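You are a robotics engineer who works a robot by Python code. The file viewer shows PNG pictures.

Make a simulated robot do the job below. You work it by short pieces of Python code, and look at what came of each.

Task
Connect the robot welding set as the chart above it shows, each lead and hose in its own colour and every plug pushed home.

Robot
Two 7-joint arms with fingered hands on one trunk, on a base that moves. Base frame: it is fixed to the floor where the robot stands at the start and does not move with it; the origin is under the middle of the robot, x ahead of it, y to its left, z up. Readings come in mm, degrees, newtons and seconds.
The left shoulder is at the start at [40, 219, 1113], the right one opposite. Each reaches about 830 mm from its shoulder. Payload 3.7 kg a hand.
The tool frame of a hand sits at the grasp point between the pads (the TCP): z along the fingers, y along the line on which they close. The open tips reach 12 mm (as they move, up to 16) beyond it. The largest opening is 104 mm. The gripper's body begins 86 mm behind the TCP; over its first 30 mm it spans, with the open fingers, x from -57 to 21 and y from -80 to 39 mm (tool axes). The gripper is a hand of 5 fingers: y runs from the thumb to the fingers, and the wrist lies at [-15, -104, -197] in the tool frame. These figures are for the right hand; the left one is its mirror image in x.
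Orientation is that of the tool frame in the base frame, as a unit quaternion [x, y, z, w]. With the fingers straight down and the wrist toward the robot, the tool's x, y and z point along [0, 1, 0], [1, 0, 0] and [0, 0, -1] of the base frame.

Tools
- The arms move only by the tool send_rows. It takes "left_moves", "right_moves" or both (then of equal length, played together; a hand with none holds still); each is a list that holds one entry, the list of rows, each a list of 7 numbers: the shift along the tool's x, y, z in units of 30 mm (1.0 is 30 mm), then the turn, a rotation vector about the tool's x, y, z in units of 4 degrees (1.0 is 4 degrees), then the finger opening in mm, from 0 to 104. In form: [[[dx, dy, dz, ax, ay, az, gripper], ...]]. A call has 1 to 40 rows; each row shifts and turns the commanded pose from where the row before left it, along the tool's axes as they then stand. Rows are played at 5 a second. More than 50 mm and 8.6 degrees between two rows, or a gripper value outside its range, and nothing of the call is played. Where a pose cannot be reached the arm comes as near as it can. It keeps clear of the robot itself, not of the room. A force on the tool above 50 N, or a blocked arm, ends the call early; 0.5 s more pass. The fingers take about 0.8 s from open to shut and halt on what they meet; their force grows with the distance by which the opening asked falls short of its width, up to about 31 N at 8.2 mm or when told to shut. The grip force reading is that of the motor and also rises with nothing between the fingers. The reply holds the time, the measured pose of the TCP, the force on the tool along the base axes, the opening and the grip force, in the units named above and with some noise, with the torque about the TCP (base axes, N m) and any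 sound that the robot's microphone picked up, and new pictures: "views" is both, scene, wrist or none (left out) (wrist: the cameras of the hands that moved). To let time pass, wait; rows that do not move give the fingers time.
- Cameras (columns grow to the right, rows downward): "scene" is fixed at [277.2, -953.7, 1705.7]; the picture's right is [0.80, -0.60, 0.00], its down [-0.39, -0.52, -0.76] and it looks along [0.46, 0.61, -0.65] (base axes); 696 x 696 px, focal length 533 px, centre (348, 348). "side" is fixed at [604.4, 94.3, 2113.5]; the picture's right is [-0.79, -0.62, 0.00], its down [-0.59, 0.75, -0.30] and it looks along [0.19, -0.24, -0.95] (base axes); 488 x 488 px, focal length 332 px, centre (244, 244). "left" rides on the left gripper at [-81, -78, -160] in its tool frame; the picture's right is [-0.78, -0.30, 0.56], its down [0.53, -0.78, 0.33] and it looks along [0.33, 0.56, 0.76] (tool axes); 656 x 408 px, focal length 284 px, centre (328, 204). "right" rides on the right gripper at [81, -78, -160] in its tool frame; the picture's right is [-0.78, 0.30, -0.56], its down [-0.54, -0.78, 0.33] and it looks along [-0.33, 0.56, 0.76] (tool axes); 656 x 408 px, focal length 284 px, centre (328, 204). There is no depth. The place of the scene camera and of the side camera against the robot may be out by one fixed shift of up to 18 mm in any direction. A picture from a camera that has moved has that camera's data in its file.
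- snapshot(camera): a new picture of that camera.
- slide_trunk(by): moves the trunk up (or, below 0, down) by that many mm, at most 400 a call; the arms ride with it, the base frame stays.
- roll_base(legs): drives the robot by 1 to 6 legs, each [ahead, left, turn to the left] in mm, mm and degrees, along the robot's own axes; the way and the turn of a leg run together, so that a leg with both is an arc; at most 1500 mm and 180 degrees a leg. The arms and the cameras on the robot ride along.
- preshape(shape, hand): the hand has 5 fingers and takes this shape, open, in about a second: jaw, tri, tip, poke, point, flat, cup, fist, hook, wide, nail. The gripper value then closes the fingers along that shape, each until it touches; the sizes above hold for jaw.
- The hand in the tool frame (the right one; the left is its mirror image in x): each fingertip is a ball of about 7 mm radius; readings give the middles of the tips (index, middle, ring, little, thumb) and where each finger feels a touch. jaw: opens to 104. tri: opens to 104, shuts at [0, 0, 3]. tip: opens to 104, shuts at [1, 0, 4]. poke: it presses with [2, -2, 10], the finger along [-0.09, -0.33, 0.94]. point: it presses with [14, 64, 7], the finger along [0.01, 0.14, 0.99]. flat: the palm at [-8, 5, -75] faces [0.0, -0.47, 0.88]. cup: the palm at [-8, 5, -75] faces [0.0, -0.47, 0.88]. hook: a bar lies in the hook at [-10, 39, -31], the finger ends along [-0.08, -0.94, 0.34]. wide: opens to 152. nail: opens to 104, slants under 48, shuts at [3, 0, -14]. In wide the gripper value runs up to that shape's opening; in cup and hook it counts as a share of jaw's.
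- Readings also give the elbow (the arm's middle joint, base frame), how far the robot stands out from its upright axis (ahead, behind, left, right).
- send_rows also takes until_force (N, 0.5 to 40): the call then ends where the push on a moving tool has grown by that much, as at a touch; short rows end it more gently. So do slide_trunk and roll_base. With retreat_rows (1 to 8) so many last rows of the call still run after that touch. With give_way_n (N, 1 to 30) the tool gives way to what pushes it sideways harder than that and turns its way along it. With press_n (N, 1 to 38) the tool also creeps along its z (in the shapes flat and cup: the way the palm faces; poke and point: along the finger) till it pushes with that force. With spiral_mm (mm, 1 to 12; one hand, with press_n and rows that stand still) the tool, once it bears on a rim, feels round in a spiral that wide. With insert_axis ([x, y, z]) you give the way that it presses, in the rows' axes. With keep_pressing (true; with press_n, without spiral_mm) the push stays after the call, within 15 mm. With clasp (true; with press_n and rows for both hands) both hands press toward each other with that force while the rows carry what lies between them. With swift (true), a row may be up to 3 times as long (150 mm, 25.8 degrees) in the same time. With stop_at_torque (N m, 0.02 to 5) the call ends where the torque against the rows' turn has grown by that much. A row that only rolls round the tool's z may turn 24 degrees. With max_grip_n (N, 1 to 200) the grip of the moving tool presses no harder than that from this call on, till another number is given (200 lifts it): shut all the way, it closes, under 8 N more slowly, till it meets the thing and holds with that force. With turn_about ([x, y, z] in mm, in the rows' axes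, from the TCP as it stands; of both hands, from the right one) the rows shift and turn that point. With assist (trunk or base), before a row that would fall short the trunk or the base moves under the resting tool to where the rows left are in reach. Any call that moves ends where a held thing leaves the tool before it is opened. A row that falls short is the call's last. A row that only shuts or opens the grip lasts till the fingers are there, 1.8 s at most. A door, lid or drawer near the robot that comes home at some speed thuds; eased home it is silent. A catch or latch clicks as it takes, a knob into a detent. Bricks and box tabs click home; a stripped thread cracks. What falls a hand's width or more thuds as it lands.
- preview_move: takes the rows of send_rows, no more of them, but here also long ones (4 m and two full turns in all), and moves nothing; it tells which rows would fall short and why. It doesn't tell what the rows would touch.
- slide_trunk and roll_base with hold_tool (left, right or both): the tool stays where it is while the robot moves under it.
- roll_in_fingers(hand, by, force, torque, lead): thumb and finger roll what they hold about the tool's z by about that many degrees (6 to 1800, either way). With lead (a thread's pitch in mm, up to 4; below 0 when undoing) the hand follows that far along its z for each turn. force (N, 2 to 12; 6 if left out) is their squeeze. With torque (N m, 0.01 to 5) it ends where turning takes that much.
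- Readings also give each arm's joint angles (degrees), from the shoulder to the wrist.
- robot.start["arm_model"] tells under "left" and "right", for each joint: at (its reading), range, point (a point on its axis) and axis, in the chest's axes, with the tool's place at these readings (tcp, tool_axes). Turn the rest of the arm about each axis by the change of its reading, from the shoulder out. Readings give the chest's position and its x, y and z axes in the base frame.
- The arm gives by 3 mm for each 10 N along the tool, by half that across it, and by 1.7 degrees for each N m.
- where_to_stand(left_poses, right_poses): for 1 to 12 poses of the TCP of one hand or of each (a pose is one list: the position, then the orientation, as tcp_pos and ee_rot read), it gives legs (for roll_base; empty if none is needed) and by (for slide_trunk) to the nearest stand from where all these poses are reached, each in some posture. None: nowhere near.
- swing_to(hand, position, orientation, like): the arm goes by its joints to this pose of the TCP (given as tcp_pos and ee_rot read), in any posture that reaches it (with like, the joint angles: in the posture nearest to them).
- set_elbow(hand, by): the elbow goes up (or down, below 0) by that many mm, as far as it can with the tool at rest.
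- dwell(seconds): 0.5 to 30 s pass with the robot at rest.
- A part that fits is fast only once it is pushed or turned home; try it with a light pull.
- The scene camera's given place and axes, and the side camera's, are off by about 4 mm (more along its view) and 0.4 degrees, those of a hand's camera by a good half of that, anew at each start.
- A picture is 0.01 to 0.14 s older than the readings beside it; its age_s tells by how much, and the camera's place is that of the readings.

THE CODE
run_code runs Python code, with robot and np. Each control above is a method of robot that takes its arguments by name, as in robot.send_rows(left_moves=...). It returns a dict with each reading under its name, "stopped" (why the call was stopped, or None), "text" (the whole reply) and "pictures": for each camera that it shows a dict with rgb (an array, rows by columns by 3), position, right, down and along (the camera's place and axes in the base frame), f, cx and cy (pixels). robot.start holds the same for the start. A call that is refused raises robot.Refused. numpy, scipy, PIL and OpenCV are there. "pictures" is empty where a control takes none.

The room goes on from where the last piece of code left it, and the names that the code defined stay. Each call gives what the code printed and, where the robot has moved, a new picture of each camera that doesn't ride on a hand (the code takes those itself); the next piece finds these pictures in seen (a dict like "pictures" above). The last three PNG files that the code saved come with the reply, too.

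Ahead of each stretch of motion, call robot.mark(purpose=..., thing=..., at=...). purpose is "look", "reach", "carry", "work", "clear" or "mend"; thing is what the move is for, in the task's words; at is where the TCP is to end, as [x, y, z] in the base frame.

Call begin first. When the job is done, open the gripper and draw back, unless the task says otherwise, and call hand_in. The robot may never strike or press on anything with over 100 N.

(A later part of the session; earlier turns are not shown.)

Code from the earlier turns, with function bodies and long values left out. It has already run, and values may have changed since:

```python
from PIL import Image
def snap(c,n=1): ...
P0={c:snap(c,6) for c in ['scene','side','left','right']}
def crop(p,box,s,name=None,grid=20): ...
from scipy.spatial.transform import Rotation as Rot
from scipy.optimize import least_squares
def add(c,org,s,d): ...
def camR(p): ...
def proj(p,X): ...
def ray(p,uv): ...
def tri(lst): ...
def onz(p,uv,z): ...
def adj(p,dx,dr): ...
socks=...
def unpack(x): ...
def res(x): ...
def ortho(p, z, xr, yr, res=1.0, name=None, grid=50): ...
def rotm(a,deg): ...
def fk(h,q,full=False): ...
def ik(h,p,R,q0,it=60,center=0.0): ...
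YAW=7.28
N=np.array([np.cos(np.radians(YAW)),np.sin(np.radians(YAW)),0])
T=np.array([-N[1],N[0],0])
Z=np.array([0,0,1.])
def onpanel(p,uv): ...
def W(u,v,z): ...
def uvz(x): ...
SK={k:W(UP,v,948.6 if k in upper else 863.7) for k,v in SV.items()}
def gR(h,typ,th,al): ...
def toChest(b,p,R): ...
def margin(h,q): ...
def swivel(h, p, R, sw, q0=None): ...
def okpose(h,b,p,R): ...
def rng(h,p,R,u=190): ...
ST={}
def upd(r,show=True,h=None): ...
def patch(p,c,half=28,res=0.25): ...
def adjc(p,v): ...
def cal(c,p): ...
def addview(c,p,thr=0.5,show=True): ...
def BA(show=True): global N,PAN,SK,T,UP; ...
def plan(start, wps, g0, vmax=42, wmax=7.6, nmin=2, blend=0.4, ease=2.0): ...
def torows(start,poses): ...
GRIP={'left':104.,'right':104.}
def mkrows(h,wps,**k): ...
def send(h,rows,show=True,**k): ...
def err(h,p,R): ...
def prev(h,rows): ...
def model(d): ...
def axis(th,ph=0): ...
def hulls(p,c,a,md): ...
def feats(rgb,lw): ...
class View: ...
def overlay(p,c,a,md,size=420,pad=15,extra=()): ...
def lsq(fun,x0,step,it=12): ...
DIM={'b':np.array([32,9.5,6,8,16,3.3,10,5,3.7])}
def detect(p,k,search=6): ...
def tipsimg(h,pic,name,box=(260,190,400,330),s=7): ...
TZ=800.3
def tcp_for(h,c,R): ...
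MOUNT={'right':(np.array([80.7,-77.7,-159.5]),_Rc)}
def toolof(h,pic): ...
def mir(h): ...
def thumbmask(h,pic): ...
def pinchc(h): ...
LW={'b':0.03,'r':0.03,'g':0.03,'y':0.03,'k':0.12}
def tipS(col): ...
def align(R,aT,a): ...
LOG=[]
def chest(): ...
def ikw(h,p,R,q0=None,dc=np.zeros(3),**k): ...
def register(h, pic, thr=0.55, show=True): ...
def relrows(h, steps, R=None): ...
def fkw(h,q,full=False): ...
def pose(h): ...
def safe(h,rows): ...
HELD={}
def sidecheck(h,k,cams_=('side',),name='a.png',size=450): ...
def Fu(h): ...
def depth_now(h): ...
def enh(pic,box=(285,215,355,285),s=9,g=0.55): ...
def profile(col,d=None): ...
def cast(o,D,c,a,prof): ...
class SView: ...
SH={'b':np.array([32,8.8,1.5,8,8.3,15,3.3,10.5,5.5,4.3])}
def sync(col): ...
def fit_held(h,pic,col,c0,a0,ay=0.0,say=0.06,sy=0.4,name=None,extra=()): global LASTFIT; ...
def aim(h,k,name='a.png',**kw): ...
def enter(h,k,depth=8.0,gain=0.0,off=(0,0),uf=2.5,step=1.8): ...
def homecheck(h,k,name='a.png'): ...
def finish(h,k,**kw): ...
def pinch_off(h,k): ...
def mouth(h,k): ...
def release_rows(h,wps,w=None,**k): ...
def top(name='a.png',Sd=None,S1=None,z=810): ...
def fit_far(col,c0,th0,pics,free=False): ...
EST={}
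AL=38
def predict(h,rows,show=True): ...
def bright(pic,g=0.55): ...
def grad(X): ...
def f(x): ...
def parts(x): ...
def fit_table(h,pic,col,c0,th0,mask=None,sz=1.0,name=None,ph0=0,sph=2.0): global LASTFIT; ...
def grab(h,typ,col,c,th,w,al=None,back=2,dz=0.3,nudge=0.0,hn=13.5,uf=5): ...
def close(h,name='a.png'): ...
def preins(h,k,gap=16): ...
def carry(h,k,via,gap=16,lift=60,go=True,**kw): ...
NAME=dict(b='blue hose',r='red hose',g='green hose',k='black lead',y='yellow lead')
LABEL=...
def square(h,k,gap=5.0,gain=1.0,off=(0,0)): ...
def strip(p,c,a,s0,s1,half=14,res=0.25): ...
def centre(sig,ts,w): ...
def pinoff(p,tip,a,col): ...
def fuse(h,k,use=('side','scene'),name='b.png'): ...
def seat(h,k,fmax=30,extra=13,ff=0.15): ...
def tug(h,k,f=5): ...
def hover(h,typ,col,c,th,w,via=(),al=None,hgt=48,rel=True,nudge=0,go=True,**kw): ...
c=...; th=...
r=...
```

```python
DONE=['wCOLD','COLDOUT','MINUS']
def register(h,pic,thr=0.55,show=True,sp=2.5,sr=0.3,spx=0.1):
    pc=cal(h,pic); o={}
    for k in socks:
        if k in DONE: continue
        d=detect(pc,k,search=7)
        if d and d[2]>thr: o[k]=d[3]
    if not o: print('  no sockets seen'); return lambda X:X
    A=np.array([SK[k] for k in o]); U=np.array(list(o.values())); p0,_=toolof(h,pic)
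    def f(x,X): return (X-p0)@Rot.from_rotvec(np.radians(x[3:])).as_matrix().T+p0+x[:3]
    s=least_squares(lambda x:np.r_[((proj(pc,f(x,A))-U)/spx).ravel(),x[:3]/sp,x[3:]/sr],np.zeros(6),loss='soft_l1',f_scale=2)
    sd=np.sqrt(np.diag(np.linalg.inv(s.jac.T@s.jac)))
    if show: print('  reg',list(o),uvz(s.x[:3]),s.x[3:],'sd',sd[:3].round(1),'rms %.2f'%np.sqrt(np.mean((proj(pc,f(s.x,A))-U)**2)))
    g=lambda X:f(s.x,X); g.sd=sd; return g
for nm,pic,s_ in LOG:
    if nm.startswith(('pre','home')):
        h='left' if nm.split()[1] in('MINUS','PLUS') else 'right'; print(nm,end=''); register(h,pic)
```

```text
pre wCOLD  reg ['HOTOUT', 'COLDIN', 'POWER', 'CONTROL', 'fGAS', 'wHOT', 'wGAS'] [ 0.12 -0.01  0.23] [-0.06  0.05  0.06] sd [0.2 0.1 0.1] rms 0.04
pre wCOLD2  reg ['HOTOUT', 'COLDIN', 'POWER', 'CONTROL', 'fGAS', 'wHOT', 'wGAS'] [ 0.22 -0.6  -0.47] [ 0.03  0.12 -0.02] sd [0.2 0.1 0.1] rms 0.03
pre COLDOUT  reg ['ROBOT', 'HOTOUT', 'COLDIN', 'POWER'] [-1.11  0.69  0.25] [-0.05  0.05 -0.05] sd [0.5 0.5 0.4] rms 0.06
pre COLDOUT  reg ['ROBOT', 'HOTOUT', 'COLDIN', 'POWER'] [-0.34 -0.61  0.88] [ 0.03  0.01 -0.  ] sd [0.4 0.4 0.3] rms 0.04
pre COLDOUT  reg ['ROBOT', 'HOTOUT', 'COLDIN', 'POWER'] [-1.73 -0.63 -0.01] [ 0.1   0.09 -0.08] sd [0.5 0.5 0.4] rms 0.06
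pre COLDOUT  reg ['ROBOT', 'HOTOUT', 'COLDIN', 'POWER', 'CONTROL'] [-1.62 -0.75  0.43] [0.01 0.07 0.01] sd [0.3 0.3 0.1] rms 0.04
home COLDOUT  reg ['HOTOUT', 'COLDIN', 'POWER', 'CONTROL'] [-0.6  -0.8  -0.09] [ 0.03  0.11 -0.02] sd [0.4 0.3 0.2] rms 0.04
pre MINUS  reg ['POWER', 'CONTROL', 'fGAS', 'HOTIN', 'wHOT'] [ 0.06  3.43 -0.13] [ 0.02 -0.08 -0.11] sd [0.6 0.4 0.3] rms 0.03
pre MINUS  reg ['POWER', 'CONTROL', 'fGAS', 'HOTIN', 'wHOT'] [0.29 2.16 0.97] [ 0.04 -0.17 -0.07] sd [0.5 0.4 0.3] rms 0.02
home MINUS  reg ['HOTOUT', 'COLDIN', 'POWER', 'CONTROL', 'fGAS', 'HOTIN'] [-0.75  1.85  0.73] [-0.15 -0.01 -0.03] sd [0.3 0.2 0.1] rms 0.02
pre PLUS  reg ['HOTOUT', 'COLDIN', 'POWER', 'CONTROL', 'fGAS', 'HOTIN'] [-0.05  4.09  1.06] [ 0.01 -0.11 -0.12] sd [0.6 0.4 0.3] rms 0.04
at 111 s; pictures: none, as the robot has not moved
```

```python
CMD={}
def send(h,rows,show=True,**k):
    for i in range(0,len(rows),40):
        rr=rows[i:i+40]; st=CMD.get(h) or pose(h)
        r=upd(robot.send_rows(**{h+'_moves':[rr]},**k),show,h); GRIP[h]=rr[-1][6]
        if r['stopped'] or 'out of reach' in r['text']:
            CMD[h]=None
            if not show and not r['stopped']: print(r['text'][-300:])
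            break
        p,R=st
        for r_ in rr: p=p+R@np.array(r_[:3])*30; R=R@Rot.from_rotvec(np.radians(np.array(r_[3:6])*4)).as_matrix()
        CMD[h]=(p,R)
    return r
def cpose(h):
    p,R=pose(h)
    if CMD.get(h) is None: return p,R
    d=CMD[h][0]-p
    return (CMD[h][0],R) if np.linalg.norm(d)<5 else (p,R)
def mkrows(h,wps,**k):
    st=cpose(h); CMD[h]=st; return torows(st,plan(st,wps,GRIP[h],**k))
def tug(h,k,f=5):
    robot.mark(purpose="work",thing="light pull on the plug in "+LABEL[k],at=list(pose(h)[0]-2*N))
    F=uvz(np.array(ST[h+'_contact_force'])); p,R=pose(h); slack=(CMD[h][0]-p)@N if CMD.get(h) is not None else -F[0]*0.55
    L=float(np.clip(slack,-F[0]*0.4,-F[0]*0.7))+4.0; side=(R[:,1]@T)*T*0.12*L
    r=send(h,relrows(h,[(-L*N+side)*w for w in (0.3,0.35,0.25,0.1)]),show=False)
    if Fu(h)<2.5: r=send(h,relrows(h,[-(4.5-Fu(h))*0.25*N]*2),show=False)
    print('  pull L %.1f F'%L,uvz(np.array(r[h+'_contact_force'])),r['stopped'],[l for l in r['text'].split('\n') if 'heard' in l]); dep=depth_now(h); return r,dep
def insert(h,k,first=True,use=('side','scene'),say=0.06):
    if first: aim(h,k,say=say,name=None); fuse(h,k,use,name=None)
    square(h,k); aim(h,k,say=say,name=None); e=fuse(h,k,use,name='b.png')
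    if np.hypot(e[1],e[2])>3.0: print('  too far off'); return False
    ok=finish(h,k); ok=ok and Fu(h)>2
    if ok: DONE.append(k)
    print('RESULT',k,ok); return ok
ok=insert('left','PLUS')
```

```text
reg ['HOTOUT', 'COLDIN', 'POWER', 'CONTROL', 'fGAS', 'HOTIN'] [-0.03  4.08  1.06] [ 0.01 -0.11 -0.12] sd [0.6 0.4 0.3] rms 0.04
  held: yaw -0.7 pitch 0.6 cost 0.47 | tool c [-0.1  -2.25  3.52] a [0.751, 0.007, 0.66] pinch s=-0.9 off [-0.42 -0.14  0.48]
  tip-socket [-18.25  -1.32   1.64] tips [[-1.3, 13.6, 3.9], [-1.1, -18.4, 2.9]]
   side off -1.46 q 13.2 ;   scene off -0.27 q 19.0 ; fused [-18.25  -2.04   1.74]
  reg ['HOTOUT', 'COLDIN', 'POWER', 'CONTROL', 'fGAS', 'HOTIN'] [-0.41  2.41  1.87] [-0.04 -0.14 -0.11] sd [0.6 0.4 0.3] rms 0.02
  held: yaw -0.3 pitch 0.1 cost 0.41 | tool c [-0.1  -2.27  3.37] a [0.755, 0.016, 0.656] pinch s=-0.8 off [-0.49 -0.12  0.56]
  tip-socket [-6.    0.31  1.35] tips [[-1.3, 13.6, 3.9], [-1.1, -18.4, 2.9]]
   side off -0.95 q 13.5 ;   scene off 0.03 q 17.8 ; fused [-6.   -0.08  1.57]
t 114.3 stopped: stopped in row 9 (left hand): the force on the tool changed by as much as was asked; the commanded pose now lies on the row's line, as far along as the tool got
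  left uvz [830.08 -26.1  862.5 ] F [-0.18  0.93 -0.2 ] w 15.3 g 31.3 q [51.6, 50.8, -43.8, 60.5, 107.3, -57.8, -116.4] elb [ 416.   59. 1027.]
  | left_touch: [[-0.9, 10.6, 3.9], -, -, -, [-1.9, -13.6, 2.5]]
  | left joints allow a turn about the tool's z of: [110.0, -60.0]
  | stopped in row 9 (left hand): the force on the tool changed by as much as was asked; the commanded pose now lies on the row's line, as far along as the tool got
  depth/offset by hand pose [ 6.32  0.   -1.97]
  depth/offset by hand pose [ 6.32  0.   -1.97]
  body off axis [-37.43   0.32  -2.24]
t 116.8 stopped: None
  left uvz [847.16 -26.57 864.5 ] F [-21.9    0.58   1.7 ] w 16.4 g 31.1 q [56.4, 45.8, -44.3, 50.9, 105.9, -61.6, -119.6] elb [ 442.   39. 1035.]
  | left_touch: [[-2.2, 10.2, 3.7], -, -, -, [-4.0, -14.4, 1.8]]
  | left joints allow a turn about the tool's z of: [90.0, -60.0]
  | heard: snap
  depth/offset by hand pose [21.59 -0.03  1.1 ]
  F [-21.9    0.58   1.7 ] moment about mouth [0.036, -0.003, -0.115] tips [[-2.7, 13.1, 3.1], [-3.8, -17.7, 3.3]]
  pull L 15.6 F [2.64 3.29 0.4 ] None []
  depth/offset by hand pose [19.12 -0.71 -1.2 ]
  held: yaw -3.9 pitch -1.1 cost 0.63 | tool c [-1.67 -2.5   1.72] a [0.737, 0.08, 0.671] pinch s=1.0 off [-0.78 -0.23  0.89]
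  raw tip-socket [17.27 -3.72 -0.53] pin length 20.3
RESULT PLUS True
at 118 s; pictures: scene, side, b.png, a.png
```

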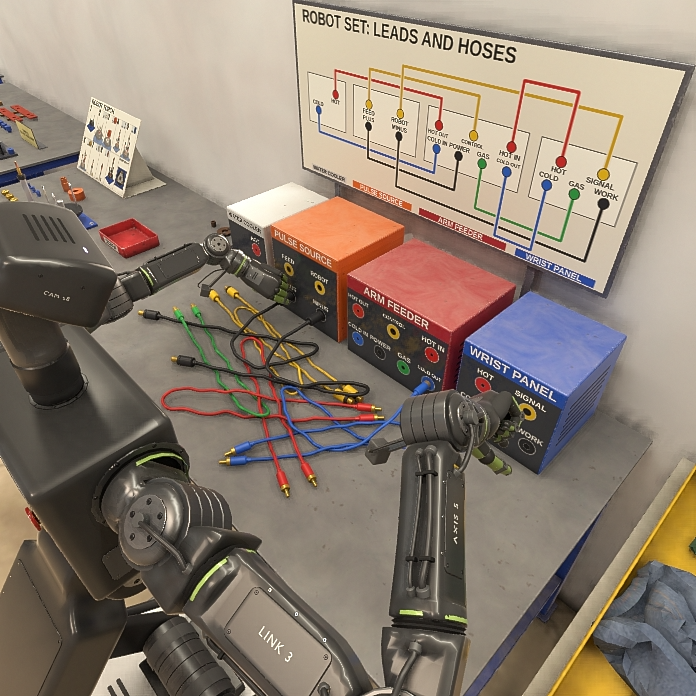

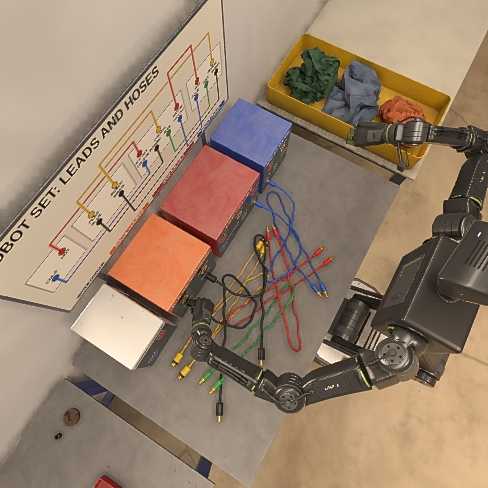

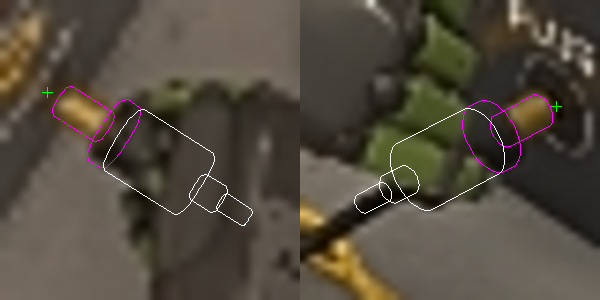

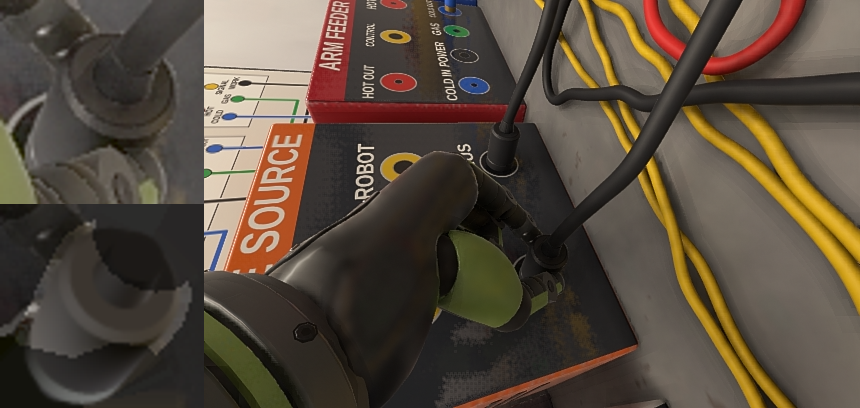

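```python
def evalstand(b,items):
    out=[]
    for nm,h,p,R in items:
        pc_,Rc=toChest((b[0],b[1],YAW+b[2],b[3]),p,R); best=None
        for seed in ([60,30,-60,70,90,-40,-90],[60,30,-60,70,-80,40,90],[70,60,-100,110,25,-85,70],[60,30,-60,70,-60,-60,0],[70,40,-80,90,0,60,0]):
            q,e=ik(h,pc_,Rc,seed,center=0.3,it=40); m=margin(h,q); m[3]+=0; sc=(e>0.5,-m.min())
            if best is None or sc<best[0]: best=(sc,q,e,m)
        _,q,e,m=best; pts=fk(h,q,True)[2]
        out.append('%s:%s L%.0f m%d=%.0f el%.0f'%(nm,'ok' if e<0.5 else 'NO',np.linalg.norm(pts[5]-pts[1]),m.argmin()+1,m.min(),pts[3][2]+b[3]))
    print(b,' | '.join(out))
def ins(h,t,k,al=40): return (k,h,SK[k]-12*N,gR(h,t,YAW,al))
def pk(nm,h,t,u,v,th): return (nm,h,W(u,v,815),gR(h,t,YAW+th,38))
items=[ins('left','L','WORK'),ins('left','L','wGAS'),pk('kB2','left','L',545,0,125),pk('g1','left','L',622,165,79),pk('rA1','right','L',755,-420,-60),ins('right','L','HOTIN'),ins('right','L','wHOT'),ins('right','L','SIGNAL'),pk('yB2','right','L',742,-362,-90)]
for b in [(215,-545,0,1115),(205,-500,-12,1115),(200,-470,-20,1115),(205,-520,-15,1150),(200,-400,-25,1150)]: evalstand(b,items)
for uv in [(300,372),(293,400),(294,412),(300,428),(311,445),(320,455)]: print([onz(cal('side',P0['side']),uv,z)[:2].round().tolist() for z in (60,180)],end=' ')
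```

```text
(215, -545, 0, 1115) WORK:ok L595 m2=6 el1053 | wGAS:ok L560 m2=22 el1024 | kB2:ok L347 m6=24 el1087 | g1:ok L489 m2=53 el1119 | rA1:ok L541 m2=8 el987 | HOTIN:ok L515 m2=39 el1062 | wHOT:ok L491 m2=56 el1049 | SIGNAL:ok L496 m4=65 el1070 | yB2:NO L571 m2=2 el1009
(205, -500, -12, 1115) WORK:ok L585 m2=17 el1041 | wGAS:ok L545 m2=33 el1059 | kB2:ok L304 m4=16 el1146 | g1:ok L445 m2=37 el1173 | rA1:NO L550 m2=2 el1006 | HOTIN:ok L558 m2=26 el1093 | wHOT:ok L547 m2=42 el1123 | SIGNAL:ok L559 m2=49 el1101 | yB2:NO L559 m2=2 el1027
(200, -470, -20, 1115) WORK:ok L577 m2=24 el1039 | wGAS:ok L535 m2=39 el1041 | kB2:ok L279 m4=11 el1184 | g1:ok L421 m2=29 el1215 | rA1:NO L549 m2=2 el977 | HOTIN:ok L587 m2=14 el1115 | wHOT:ok L584 m2=28 el1105 | SIGNAL:ok L601 m4=27 el1093 | yB2:NO L551 m2=2 el980
(205, -520, -15, 1150) WORK:ok L569 m2=26 el1056 | wGAS:ok L531 m2=40 el1066 | kB2:ok L326 m4=21 el1190 | g1:ok L472 m2=40 el1206 | rA1:NO L559 m2=2 el1032 | HOTIN:ok L575 m2=17 el1111 | wHOT:ok L560 m2=34 el1138 | SIGNAL:ok L568 m2=42 el1119 | yB2:NO L559 m2=2 el996
(200, -400, -25, 1150) WORK:NO L611 m4=6 el1083 | wGAS:ok L565 m2=32 el1049 | kB2:ok L266 m4=8 el1166 | g1:ok L379 m2=31 el1261 | rA1:ok L549 m2=3 el989 | HOTIN:ok L602 m2=11 el1121 | wHOT:NO L611 m4=6 el1128 | SIGNAL:NO L607 m4=19 el1140 | yB2:NO L551 m2=2 el1019
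[[276.0, -13.0], [295.0, -7.0]] [[222.0, 132.0], [245.0, 129.0]] [[183.0, 178.0], [207.0, 172.0]] [[111.0, 222.0], [140.0, 214.0]] [[17.0, 252.0], [51.0, 242.0]] [[-48.0, 261.0], [-10.0, 251.0]]
at 118 s; pictures: none, as the robot has not moved
```

```python
S1=snap('scene',5); c,th=fit_far('k',W(545,0,813),YAW+123,[cal('scene',S1)])
H=hover('left','L','k',c,th,36,via=[(690,-10,940,55)])
if H: c,th=fit_table('left',H,'k',c,th,name='a.png'); top('b.png')
```

```text
far: c [546.2   59.33 813.7 ] uv [549.31 -10.36 813.7 ] th 127.1 cost 1.11
  predicted q [  88.   61. -115.  129.   40. -111.   88.] e 0.0 elbow [ 414.   94. 1132.] lowest 1027
t 125.0 stopped: None
  left uvz [552.01 -13.76 866.3 ] F [ 0.8  -0.81  0.2 ] w 34.8 g 0.0 q [82.2, 62.1, -107.6, 128.3, 38.4, -112.9, 84.9] elb [ 405.   95. 1121.]
  | left joints allow a turn about the tool's z of: [250.0, -80.0]
  table: c [549.19  55.63 812.5 ] uv [551.82 -14.41 812.5 ] th 124.5 pitch 1.8 cost 1.67
at 125 s; pictures: scene, side, a.png, b.png
```

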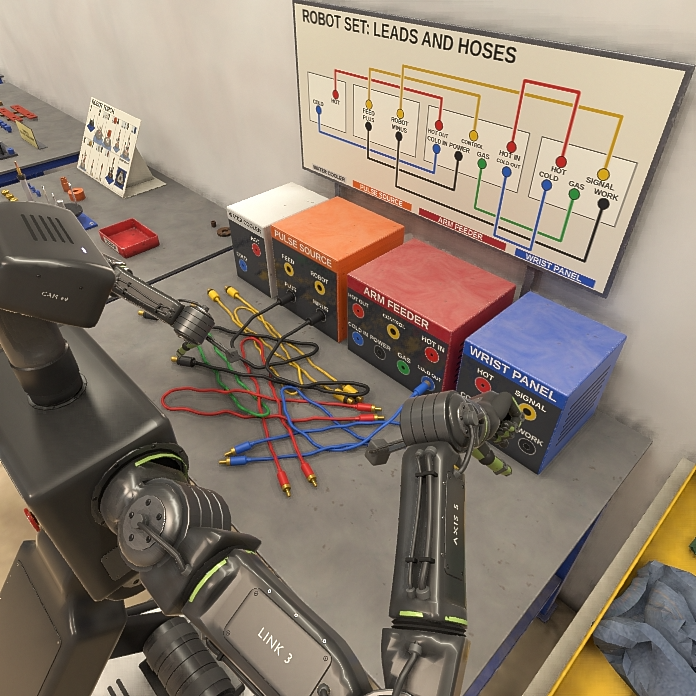

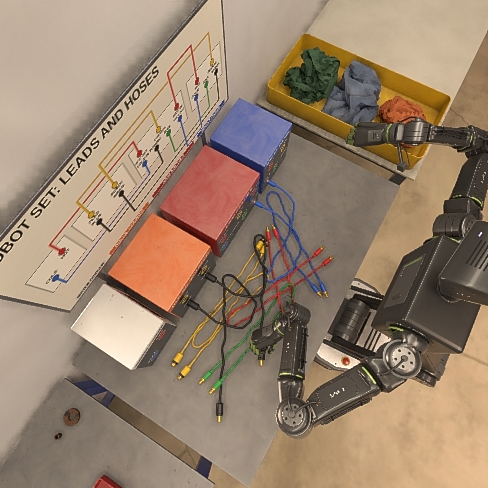

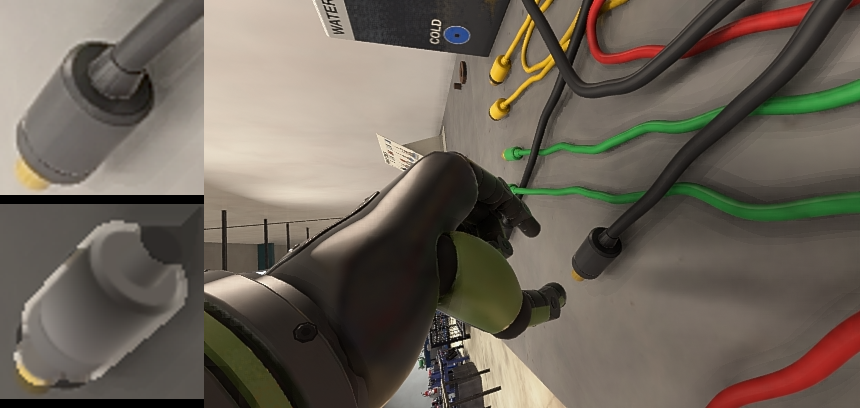

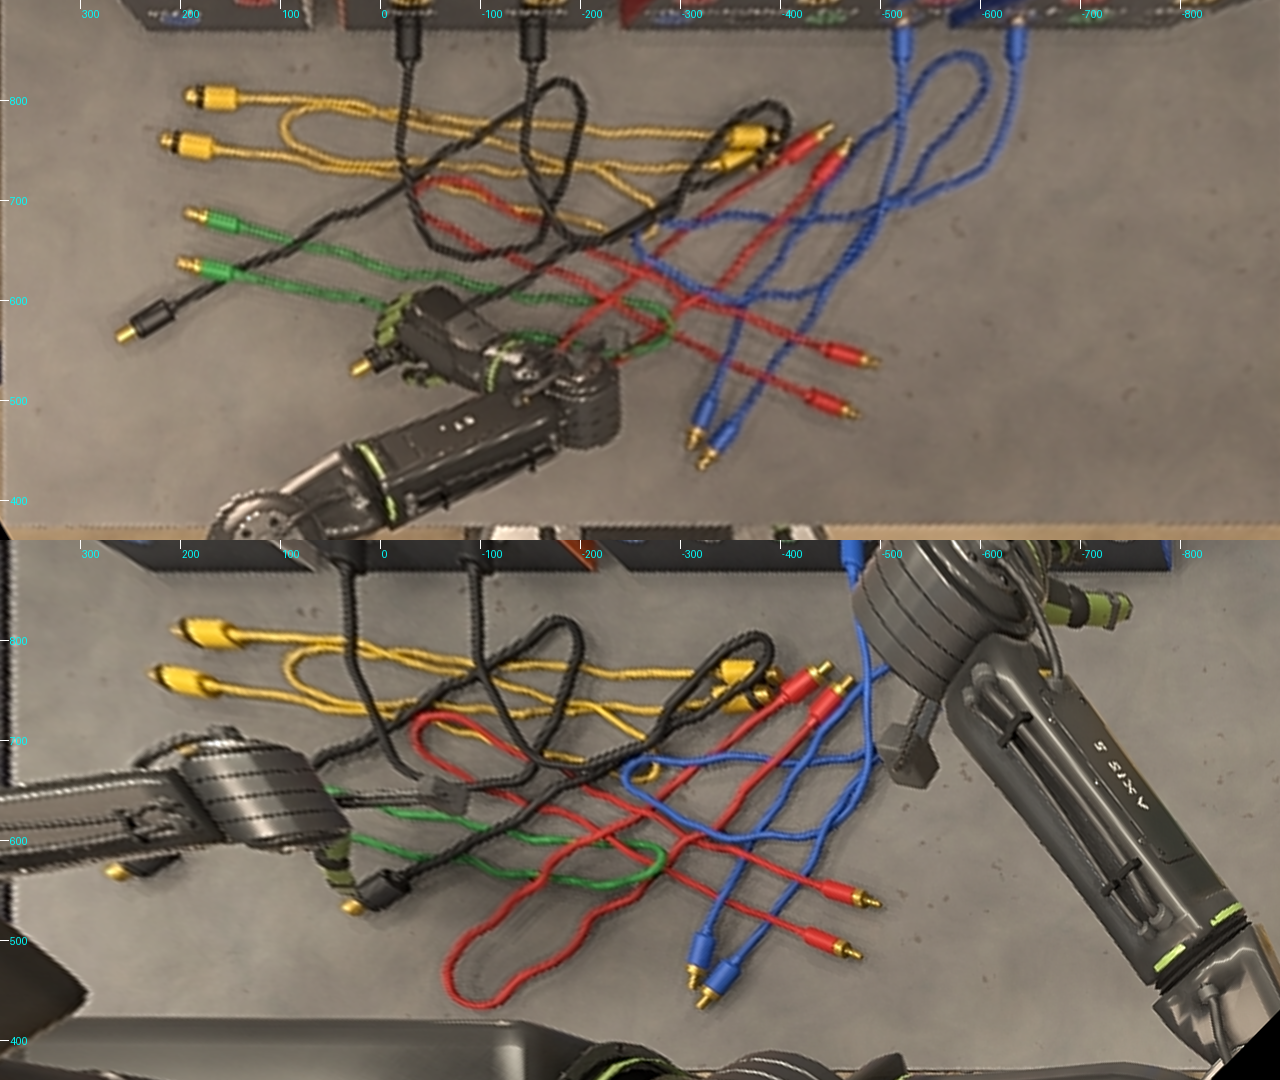

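```python
def fit_table(h,pic,col,c0,th0,mask=None,sz=1.0,name=None,ph0=0,sph=2.0,starts=((0,0),(4,0),(-4,0),(0,4),(0,-4))):
    pc=cal(h,pic); pf=profile(col); z0=TZ+SH[col][1]; best=None
    for ds,dl in starts:
        x=np.r_[c0[:2],c0[2] if len(c0)>2 else z0,th0,ph0]; x[:3]+=ds*axis(th0)+dl*axis(th0+90)
        if col!='k':
            V=View(pc,x[:3],axis(x[3]),model(DIM[col]),LW[col],mask,pad=6)
            y,_=lsq(lambda y:V.res(np.r_[y[:2],x[2]],axis(y[2],ph0),model(DIM[col])),x[[0,1,3]],[.5,.5,1.2],12); x[[0,1,3]]=y
        for rep in range(4):
            V=SView(pc,x[:3],axis(x[3],x[4]),pf,mask,pad=2.5); x0=x.copy()
            x,c=lsq(lambda x:np.r_[V.res(x[:3],axis(x[3],x[4]),pf),np.repeat([(x[2]-z0)/sz,(x[4]-ph0)/sph],25)],x,[.4,.4,.4,1,1],6)
            if np.abs(x-x0).max()<0.3: break
        if best is None or c<best[0]: best=(c,x,V)
        if c<0.85: break
    c,x,V=best
    print('  table: c',x[:3],'uv',uvz(x[:3]),'th %.1f pitch %.1f cost %.2f'%(x[3],x[4],c))
    global LASTFIT,LASTCOST; LASTFIT=V.show(x[:3],axis(x[3],x[4]),pf,204); LASTCOST=c
    if name: Image.fromarray(np.hstack([LASTFIT,pic['rgb']])).save(name)
    return x[:3],x[3]
c,th=fit_table('left',H,'k',np.array([546.2,59.3,813.3]),127.1,name='a.png')
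if LASTCOST<1.0:
    r,H,pt,Rg=grab('left','L','k',c,th,36)
    if not r['stopped']:
        close('left',name='c.png'); p,R=pose('left')
        robot.mark(purpose="carry",thing="black lead plug to WRIST PANEL WORK",at=list(SK['WORK']-25*N))
        rows=mkrows('left',[(p+50*Z,R,0),(W(520,-20,960),gR('left','L',YAW+85,AL),0)],vmax=36); predict('left',rows)
        if safe('left',rows): r=send('left',rows)
```

```text
table: c [543.67  65.05 812.83] uv [547.53  -4.37 812.83] th 127.0 pitch -2.3 cost 0.54
t 127.7 stopped: None
  left uvz [548.02 -10.23 817.2 ] F [-0.37  0.25  0.3 ] w 34.8 g 0.1 q [76.6, 60.7, -112.0, 124.7, 31.9, -107.6, 89.5] elb [ 407.   90. 1103.]
  | left joints allow a turn about the tool's z of: [260.0, -70.0]
  err uvz [-1.03 -3.24  0.37] rot [-0.06 -0.38 -0.11]
  closed w 17.6 g 31.1 F [-0.4, -0.2, -0.1] touch [[-1.0, 12.9, 4.3], None, None, None, [-0.4, -11.9, 1.9]] tips [[-2.2, 16.3, 4.0], [-0.5, -15.0, 1.7]]
  held: yaw 120.2 pitch -3.6 cost 0.44 | tool c [0.19 0.76 3.32] a [0.75, -0.011, 0.661] pinch s=-1.5 off [-0.44 -0.13  0.5 ]
  predicted q [ 123.   79. -127.  142.   49.  -93.   47.] e 48.6 elbow [ 314.  133. 1182.] lowest 1106
PREVIEW: left hand would fall short: row 5, 6, 7, 8 (row 5: joint 4 at its end (1 is at the shoulder); short by 8.0 mm and 3.0 degrees; the last pose is in reach with the trunk moved by -200.0 mm; with assist the robot looks for a place from which the rows are in reach)
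at 129 s; pictures: scene, side, a.png, c.png
```

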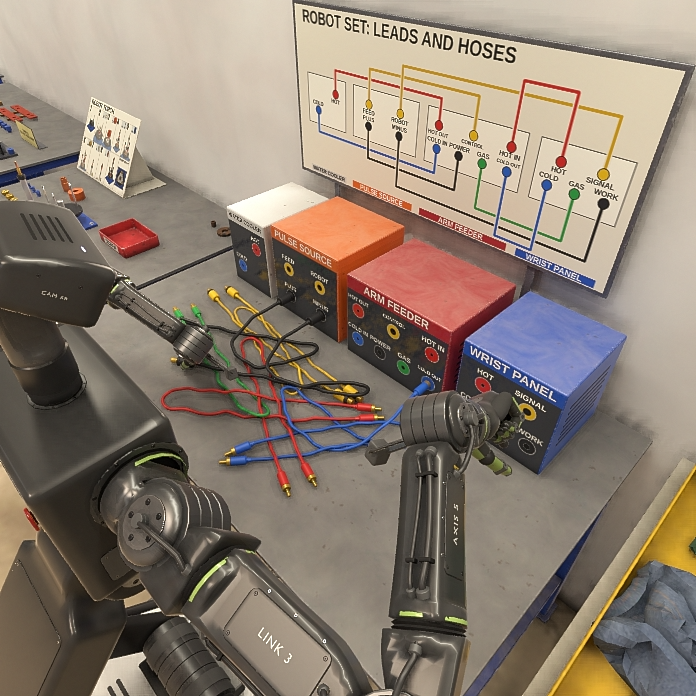

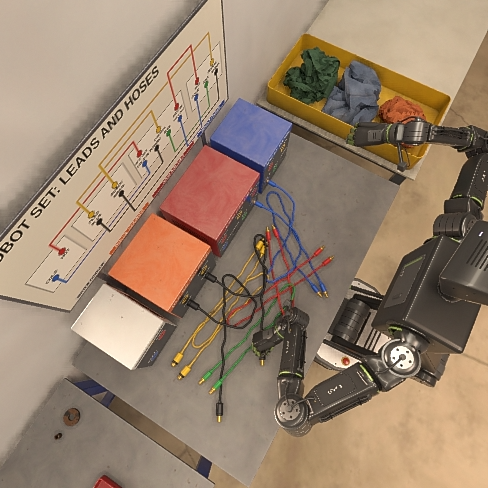

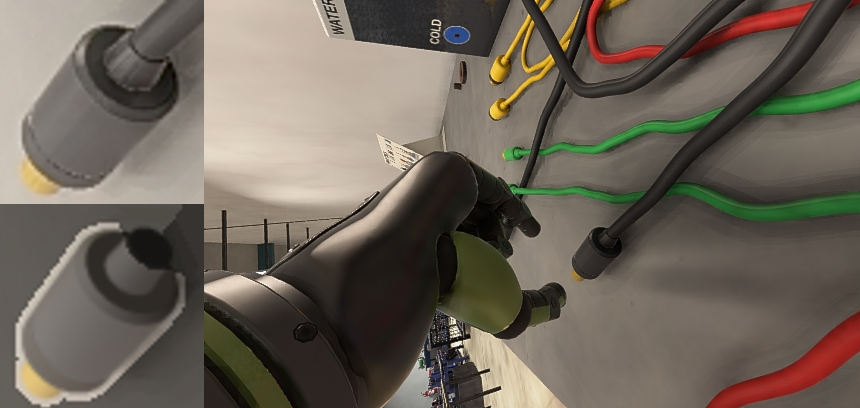

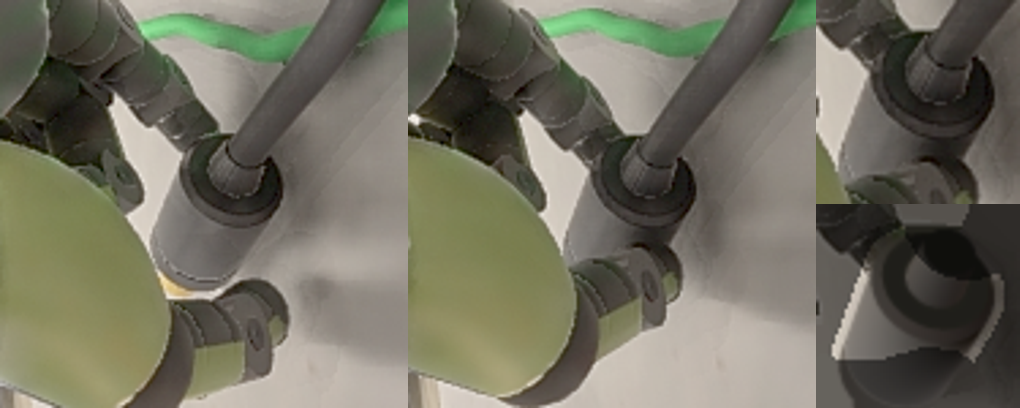

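```python
p,R=pose('left')
rows=mkrows('left',[(p+50*Z+5*N,R,0),(W(570,10,940),gR('left','L',YAW+80,AL),0)],vmax=36); predict('left',rows)
if safe('left',rows):
    r=send('left',rows)
    r=upd(robot.roll_base(legs=[[23,-117,-15]])); CMD.clear(); print(r['robot x, y, heading'],uvz(np.array(r['chest position'])))
    top('b.png'); r=carry('left','WORK',[(620,-450,960,35),(640,-720,930,0)],lift=5,go=False)
```

```text
predicted q [ 100.   90. -112.  142.   31.  -80.   38.] e 7.2 elbow [ 264.  142. 1146.] lowest 1106
t 131.5 stopped: None
  left uvz [570.21   8.01 940.8 ] F [ 0.15 -0.42 -0.7 ] w 17.4 g 30.9 q [91.9, 90.2, -104.1, 143.1, 28.4, -80.1, 39.2] elb [ 259.  142. 1145.]
  | left_touch: [[0.0, 12.8, 3.8], -, -, -, [0.1, -11.7, 2.5]]
  | left joints allow a turn about the tool's z of: [230.0, 0.0]
t 133.3 stopped: None
  left uvz [ 664.72 -218.09  939.9 ] F [-1.27  1.07 -0.4 ] w 16.2 g 31.1 q [92.0, 90.3, -104.0, 143.0, 28.8, -79.9, 38.9] elb [ 399.   -9. 1142.]
  right uvz [  524.51 -1016.56  1091.1 ] F [-0.09 -0.69  0.1 ] w 34.3 g 0.1 q [123.0, 89.1, -100.0, 125.5, 71.8, -68.6, -11.6] elb [  125. -1048.  1160.]
  | left_touch: [[0.2, 12.4, 4.0], -, -, -, [4.2, -10.4, 1.9]]
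[267.2, -481.5, -8.0] [ 204.71 -514.08 1149.1 ]
  predicted q [  95.    1. -126.   67.   45.  -22.   24.] e 0.0 elbow [ 604. -403. 1163.] lowest 1146
PREVIEW: left hand would fall short: row 2, 3, 4, 5 (row 2: joint 4 at its end (1 is at the shoulder); short by 19.0 mm and 2.0 degrees; another posture of the arm reaches the last pose; with assist the robot looks for a place from which the rows are in reach)
at 135 s; pictures: scene, side, b.png
```

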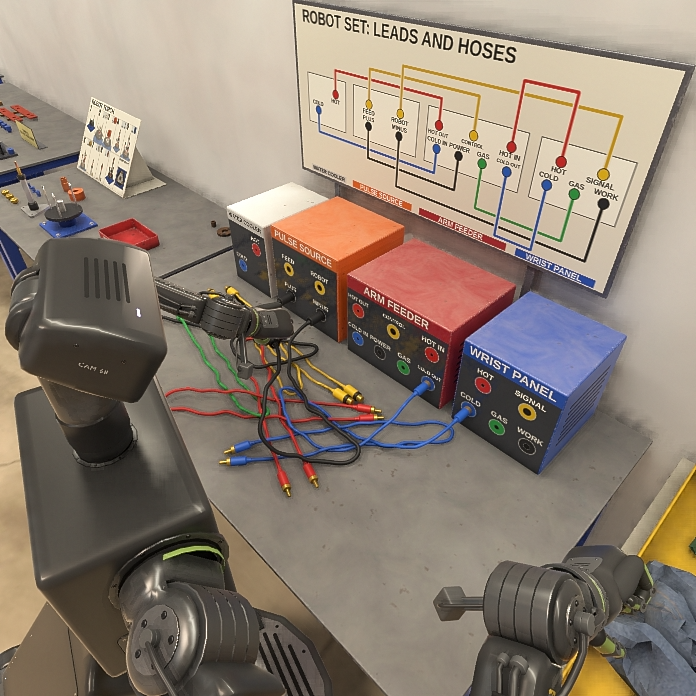

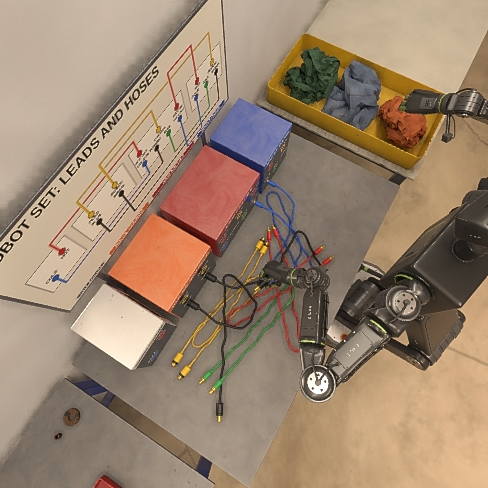

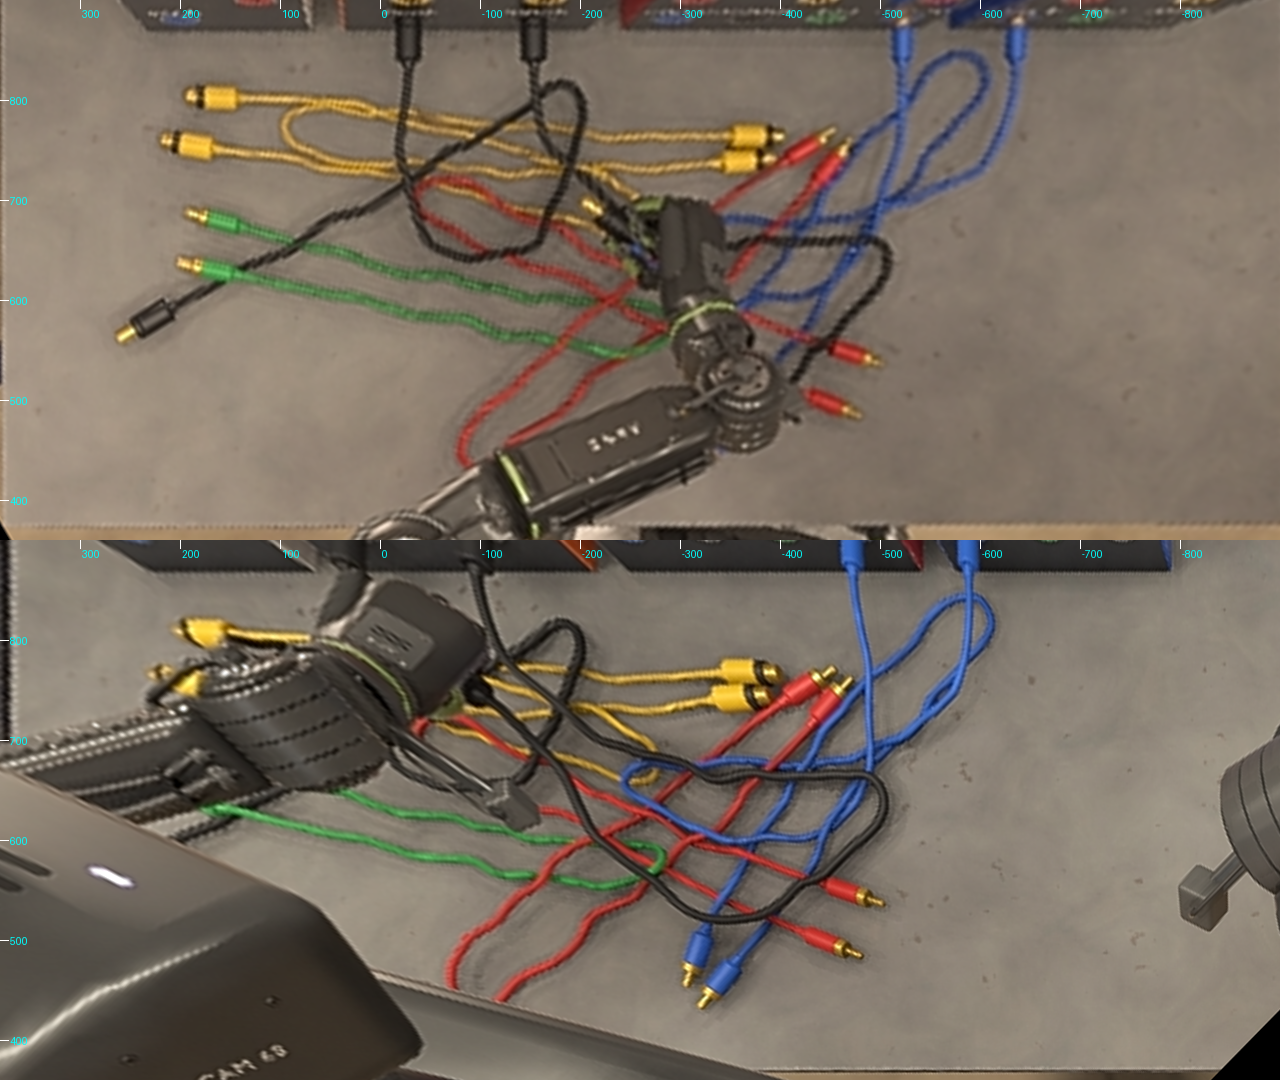

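```python
def carry(h,k,via,gap=16,lift=60,go=True,**kw):
    d=HELD[h]; pi_,Ri=preins(h,k,gap); p,R=cpose(h); CMD[h]=(p,R)
    wps=([(p+lift*Z,R,0)] if lift else [])+[(W(*w[:3]),gR(h,d['typ'],YAW+w[3],d['al']),0) for w in via]+[(pi_-30*N+3*Z,Ri,0),(pi_-12*N,Ri,0)]
    ps=plan((p,R),wps,0,**{**dict(vmax=38,wmax=7.2),**kw}); ps+=[(pi_-6*N,Ri,0),(pi_-2*N,Ri,0),(pi_,Ri,0)]; rows=torows((p,R),ps)
    predict(h,rows)
    if not safe(h,rows) or not go: return None
    robot.mark(purpose="carry",thing=NAME[d['col']]+" plug to "+LABEL[k],at=list(pi_+(gap+DIM[d['col']][4])*N))
    r=send(h,rows); err(h,pi_,Ri); return r
H=snap('left',4); p,R=toolof('left',H); d=HELD['left']; _,_,cT,aT=fit_held('left',H,'k',p+R@d['cT'],R@d['aT']); d.update(cT=cT,aT=aT,cT0=cT)
Image.fromarray(np.hstack([LASTFIT,H['rgb']])).save('c.png')
r=carry('left','WORK',[(680,-350,960,55),(620,-560,970,25),(640,-740,930,0)],lift=0,vmax=34)
if r and not r['stopped']:
    e=aim('left','WORK',say=0.06); e=fuse('left','WORK')
```

```text
held: yaw 70.0 pitch -3.5 cost 1.21 | tool c [-0.47  0.61  3.73] a [0.747, -0.082, 0.659] pinch s=1.3 off [ 1.64  0.1  -1.85]
  predicted q [  87.    6. -112.   67.   51.  -24.    1.] e 0.0 elbow [ 610. -378. 1128.] lowest 1125
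t 140.4 stopped: None
  left uvz [ 812.23 -752.19  863.2 ] F [-0.2   0.83 -0.6 ] w 16.4 g 30.9 q [85.0, 7.1, -108.3, 66.8, 50.1, -25.8, -2.8] elb [ 610. -375. 1118.]
  | left_touch: [[0.1, 13.5, 4.4], -, -, -, [0.5, -12.1, 2.7]]
  | left joints allow a turn about the tool's z of: [0.0, -110.0]
  err uvz [ 2.48 -0.99 -0.7 ] rot [ 0.3  -0.17 -0.19]
  reg ['wGAS'] [0.48 2.37 0.87] [ 0.02 -0.01  0.02] sd [2.4 0.3 0.9] rms 0.00
  held: yaw -6.2 pitch 7.2 cost 0.56 | tool c [1.23 0.48 3.59] a [0.825, 0.023, 0.565] pinch s=-1.4 off [-0.11 -0.19  0.16]
  tip-socket [-13.44  -7.3    6.02] tips [[-0.1, 16.0, 3.5], [0.0, -15.5, 2.4]]
   side off 1.13 q 11.3 ;   scene off -2.89 q 5.6 ; fused [-13.44  -9.04   3.8 ]
at 140 s; pictures: scene, side, c.png, a.png, b.png
```

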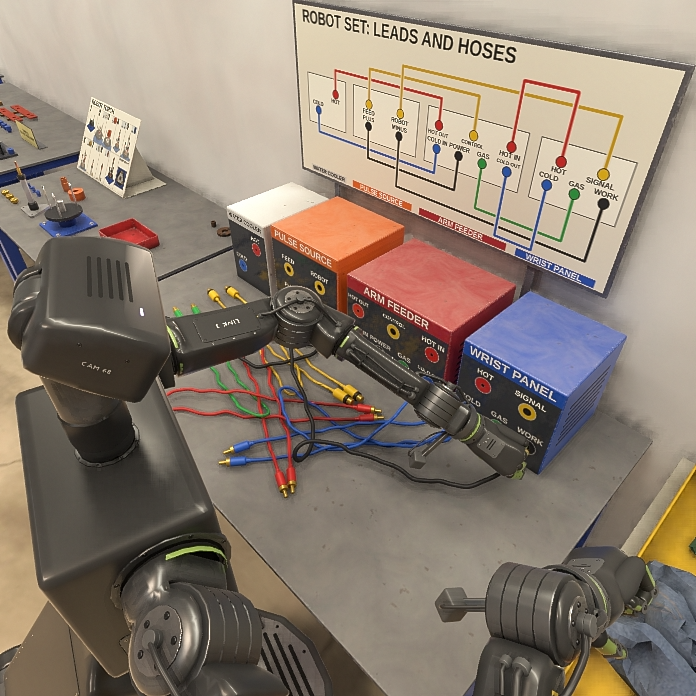

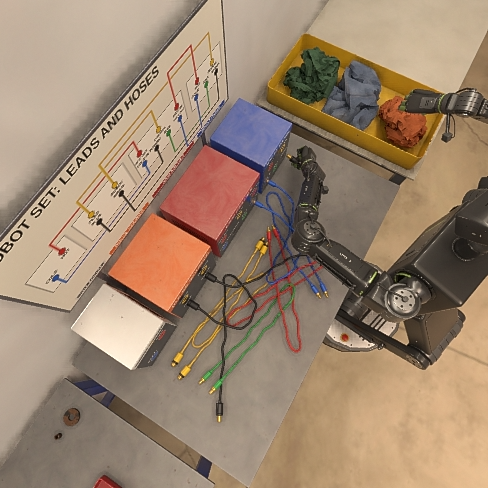

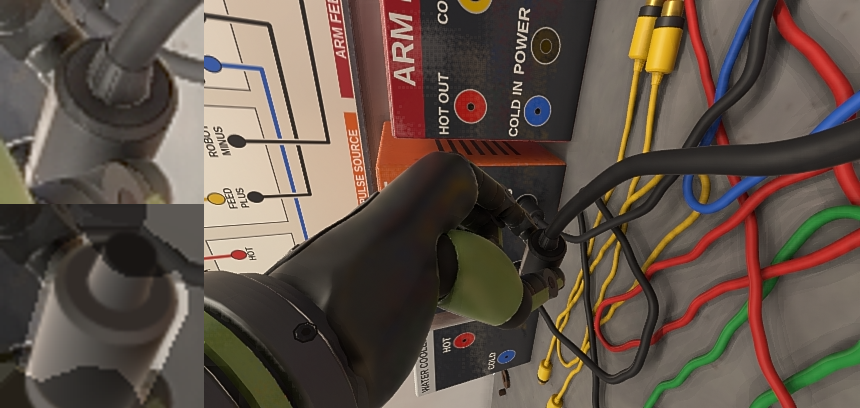

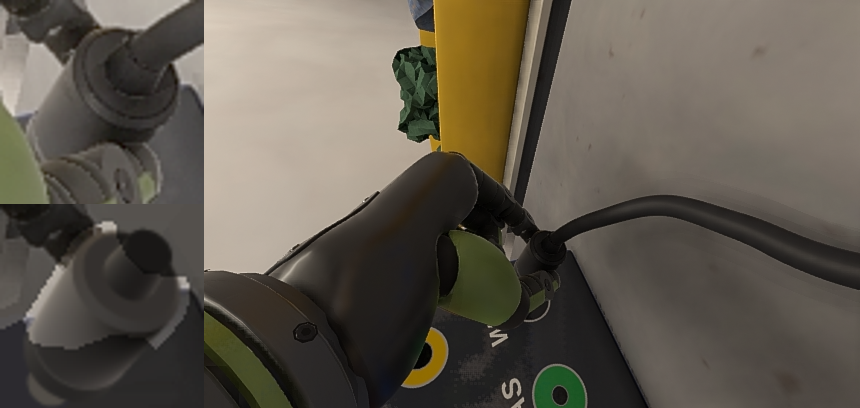

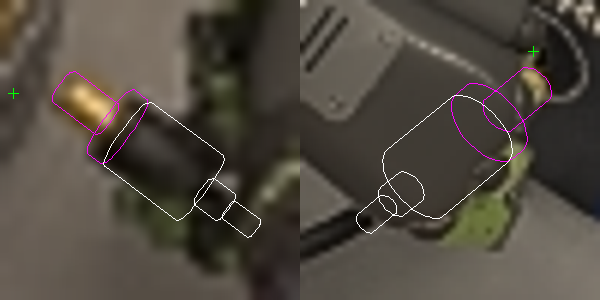

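```python
_reg0=register
def register(h,pic,thr=0.55,show=True,**k):
    pc=cal(h,pic); sc=sorted([d[2] for d in (detect(pc,s_,search=7) for s_ in socks if s_ not in DONE) if d],reverse=True)
    if len(sc)<3 or sc[2]<thr: thr=0.4; print('  scores',np.round(sc,2))
    return _reg0(h,pic,thr=thr,show=show,**k)
aim('left','WORK',say=0.06,name=None); fuse('left','WORK',('side',),name=None)
square('left','WORK',gap=6); aim('left','WORK',say=0.06); fuse('left','WORK',('side',))
```

```text
scores [0.65 0.55 0.37]
  reg ['wGAS', 'SIGNAL'] [-0.07  2.4   1.04] [ 0.02 -0.02  0.03] sd [0.4 0.3 0.3] rms 0.00
  held: yaw -6.4 pitch 6.9 cost 0.56 | tool c [0.68 0.03 2.66] a [0.822, 0.026, 0.568] pinch s=-0.4 off [-0.38  0.23  0.53]
  tip-socket [-13.86  -6.97   5.98] tips [[-0.1, 16.0, 3.5], [0.0, -15.5, 2.4]]
   side off 0.96 q 11.5 ;   scene off -3.32 q 5.1 unused; fused [-13.86  -6.33   5.97]
  scores [0.7  0.47 0.16]
  reg ['wGAS', 'SIGNAL'] [-0.36  1.97  0.35] [-0.02 -0.    0.03] sd [0.4 0.2 0.3] rms 0.00
  held: yaw -0.4 pitch 0.7 cost 0.55 | tool c [0.48 0.13 3.03] a [0.828, 0.027, 0.559] pinch s=-0.5 off [-0.13  0.13  0.19]
  tip-socket [-6.33 -0.74  0.77] tips [[-0.1, 16.0, 3.5], [0.0, -15.5, 2.4]]
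   side off 0.95 q 11.4 ;   scene off 20.43 q 0.3 unused; fused [-6.33 -0.24  0.64]
at 142 s; pictures: scene, side, a.png, b.png
```

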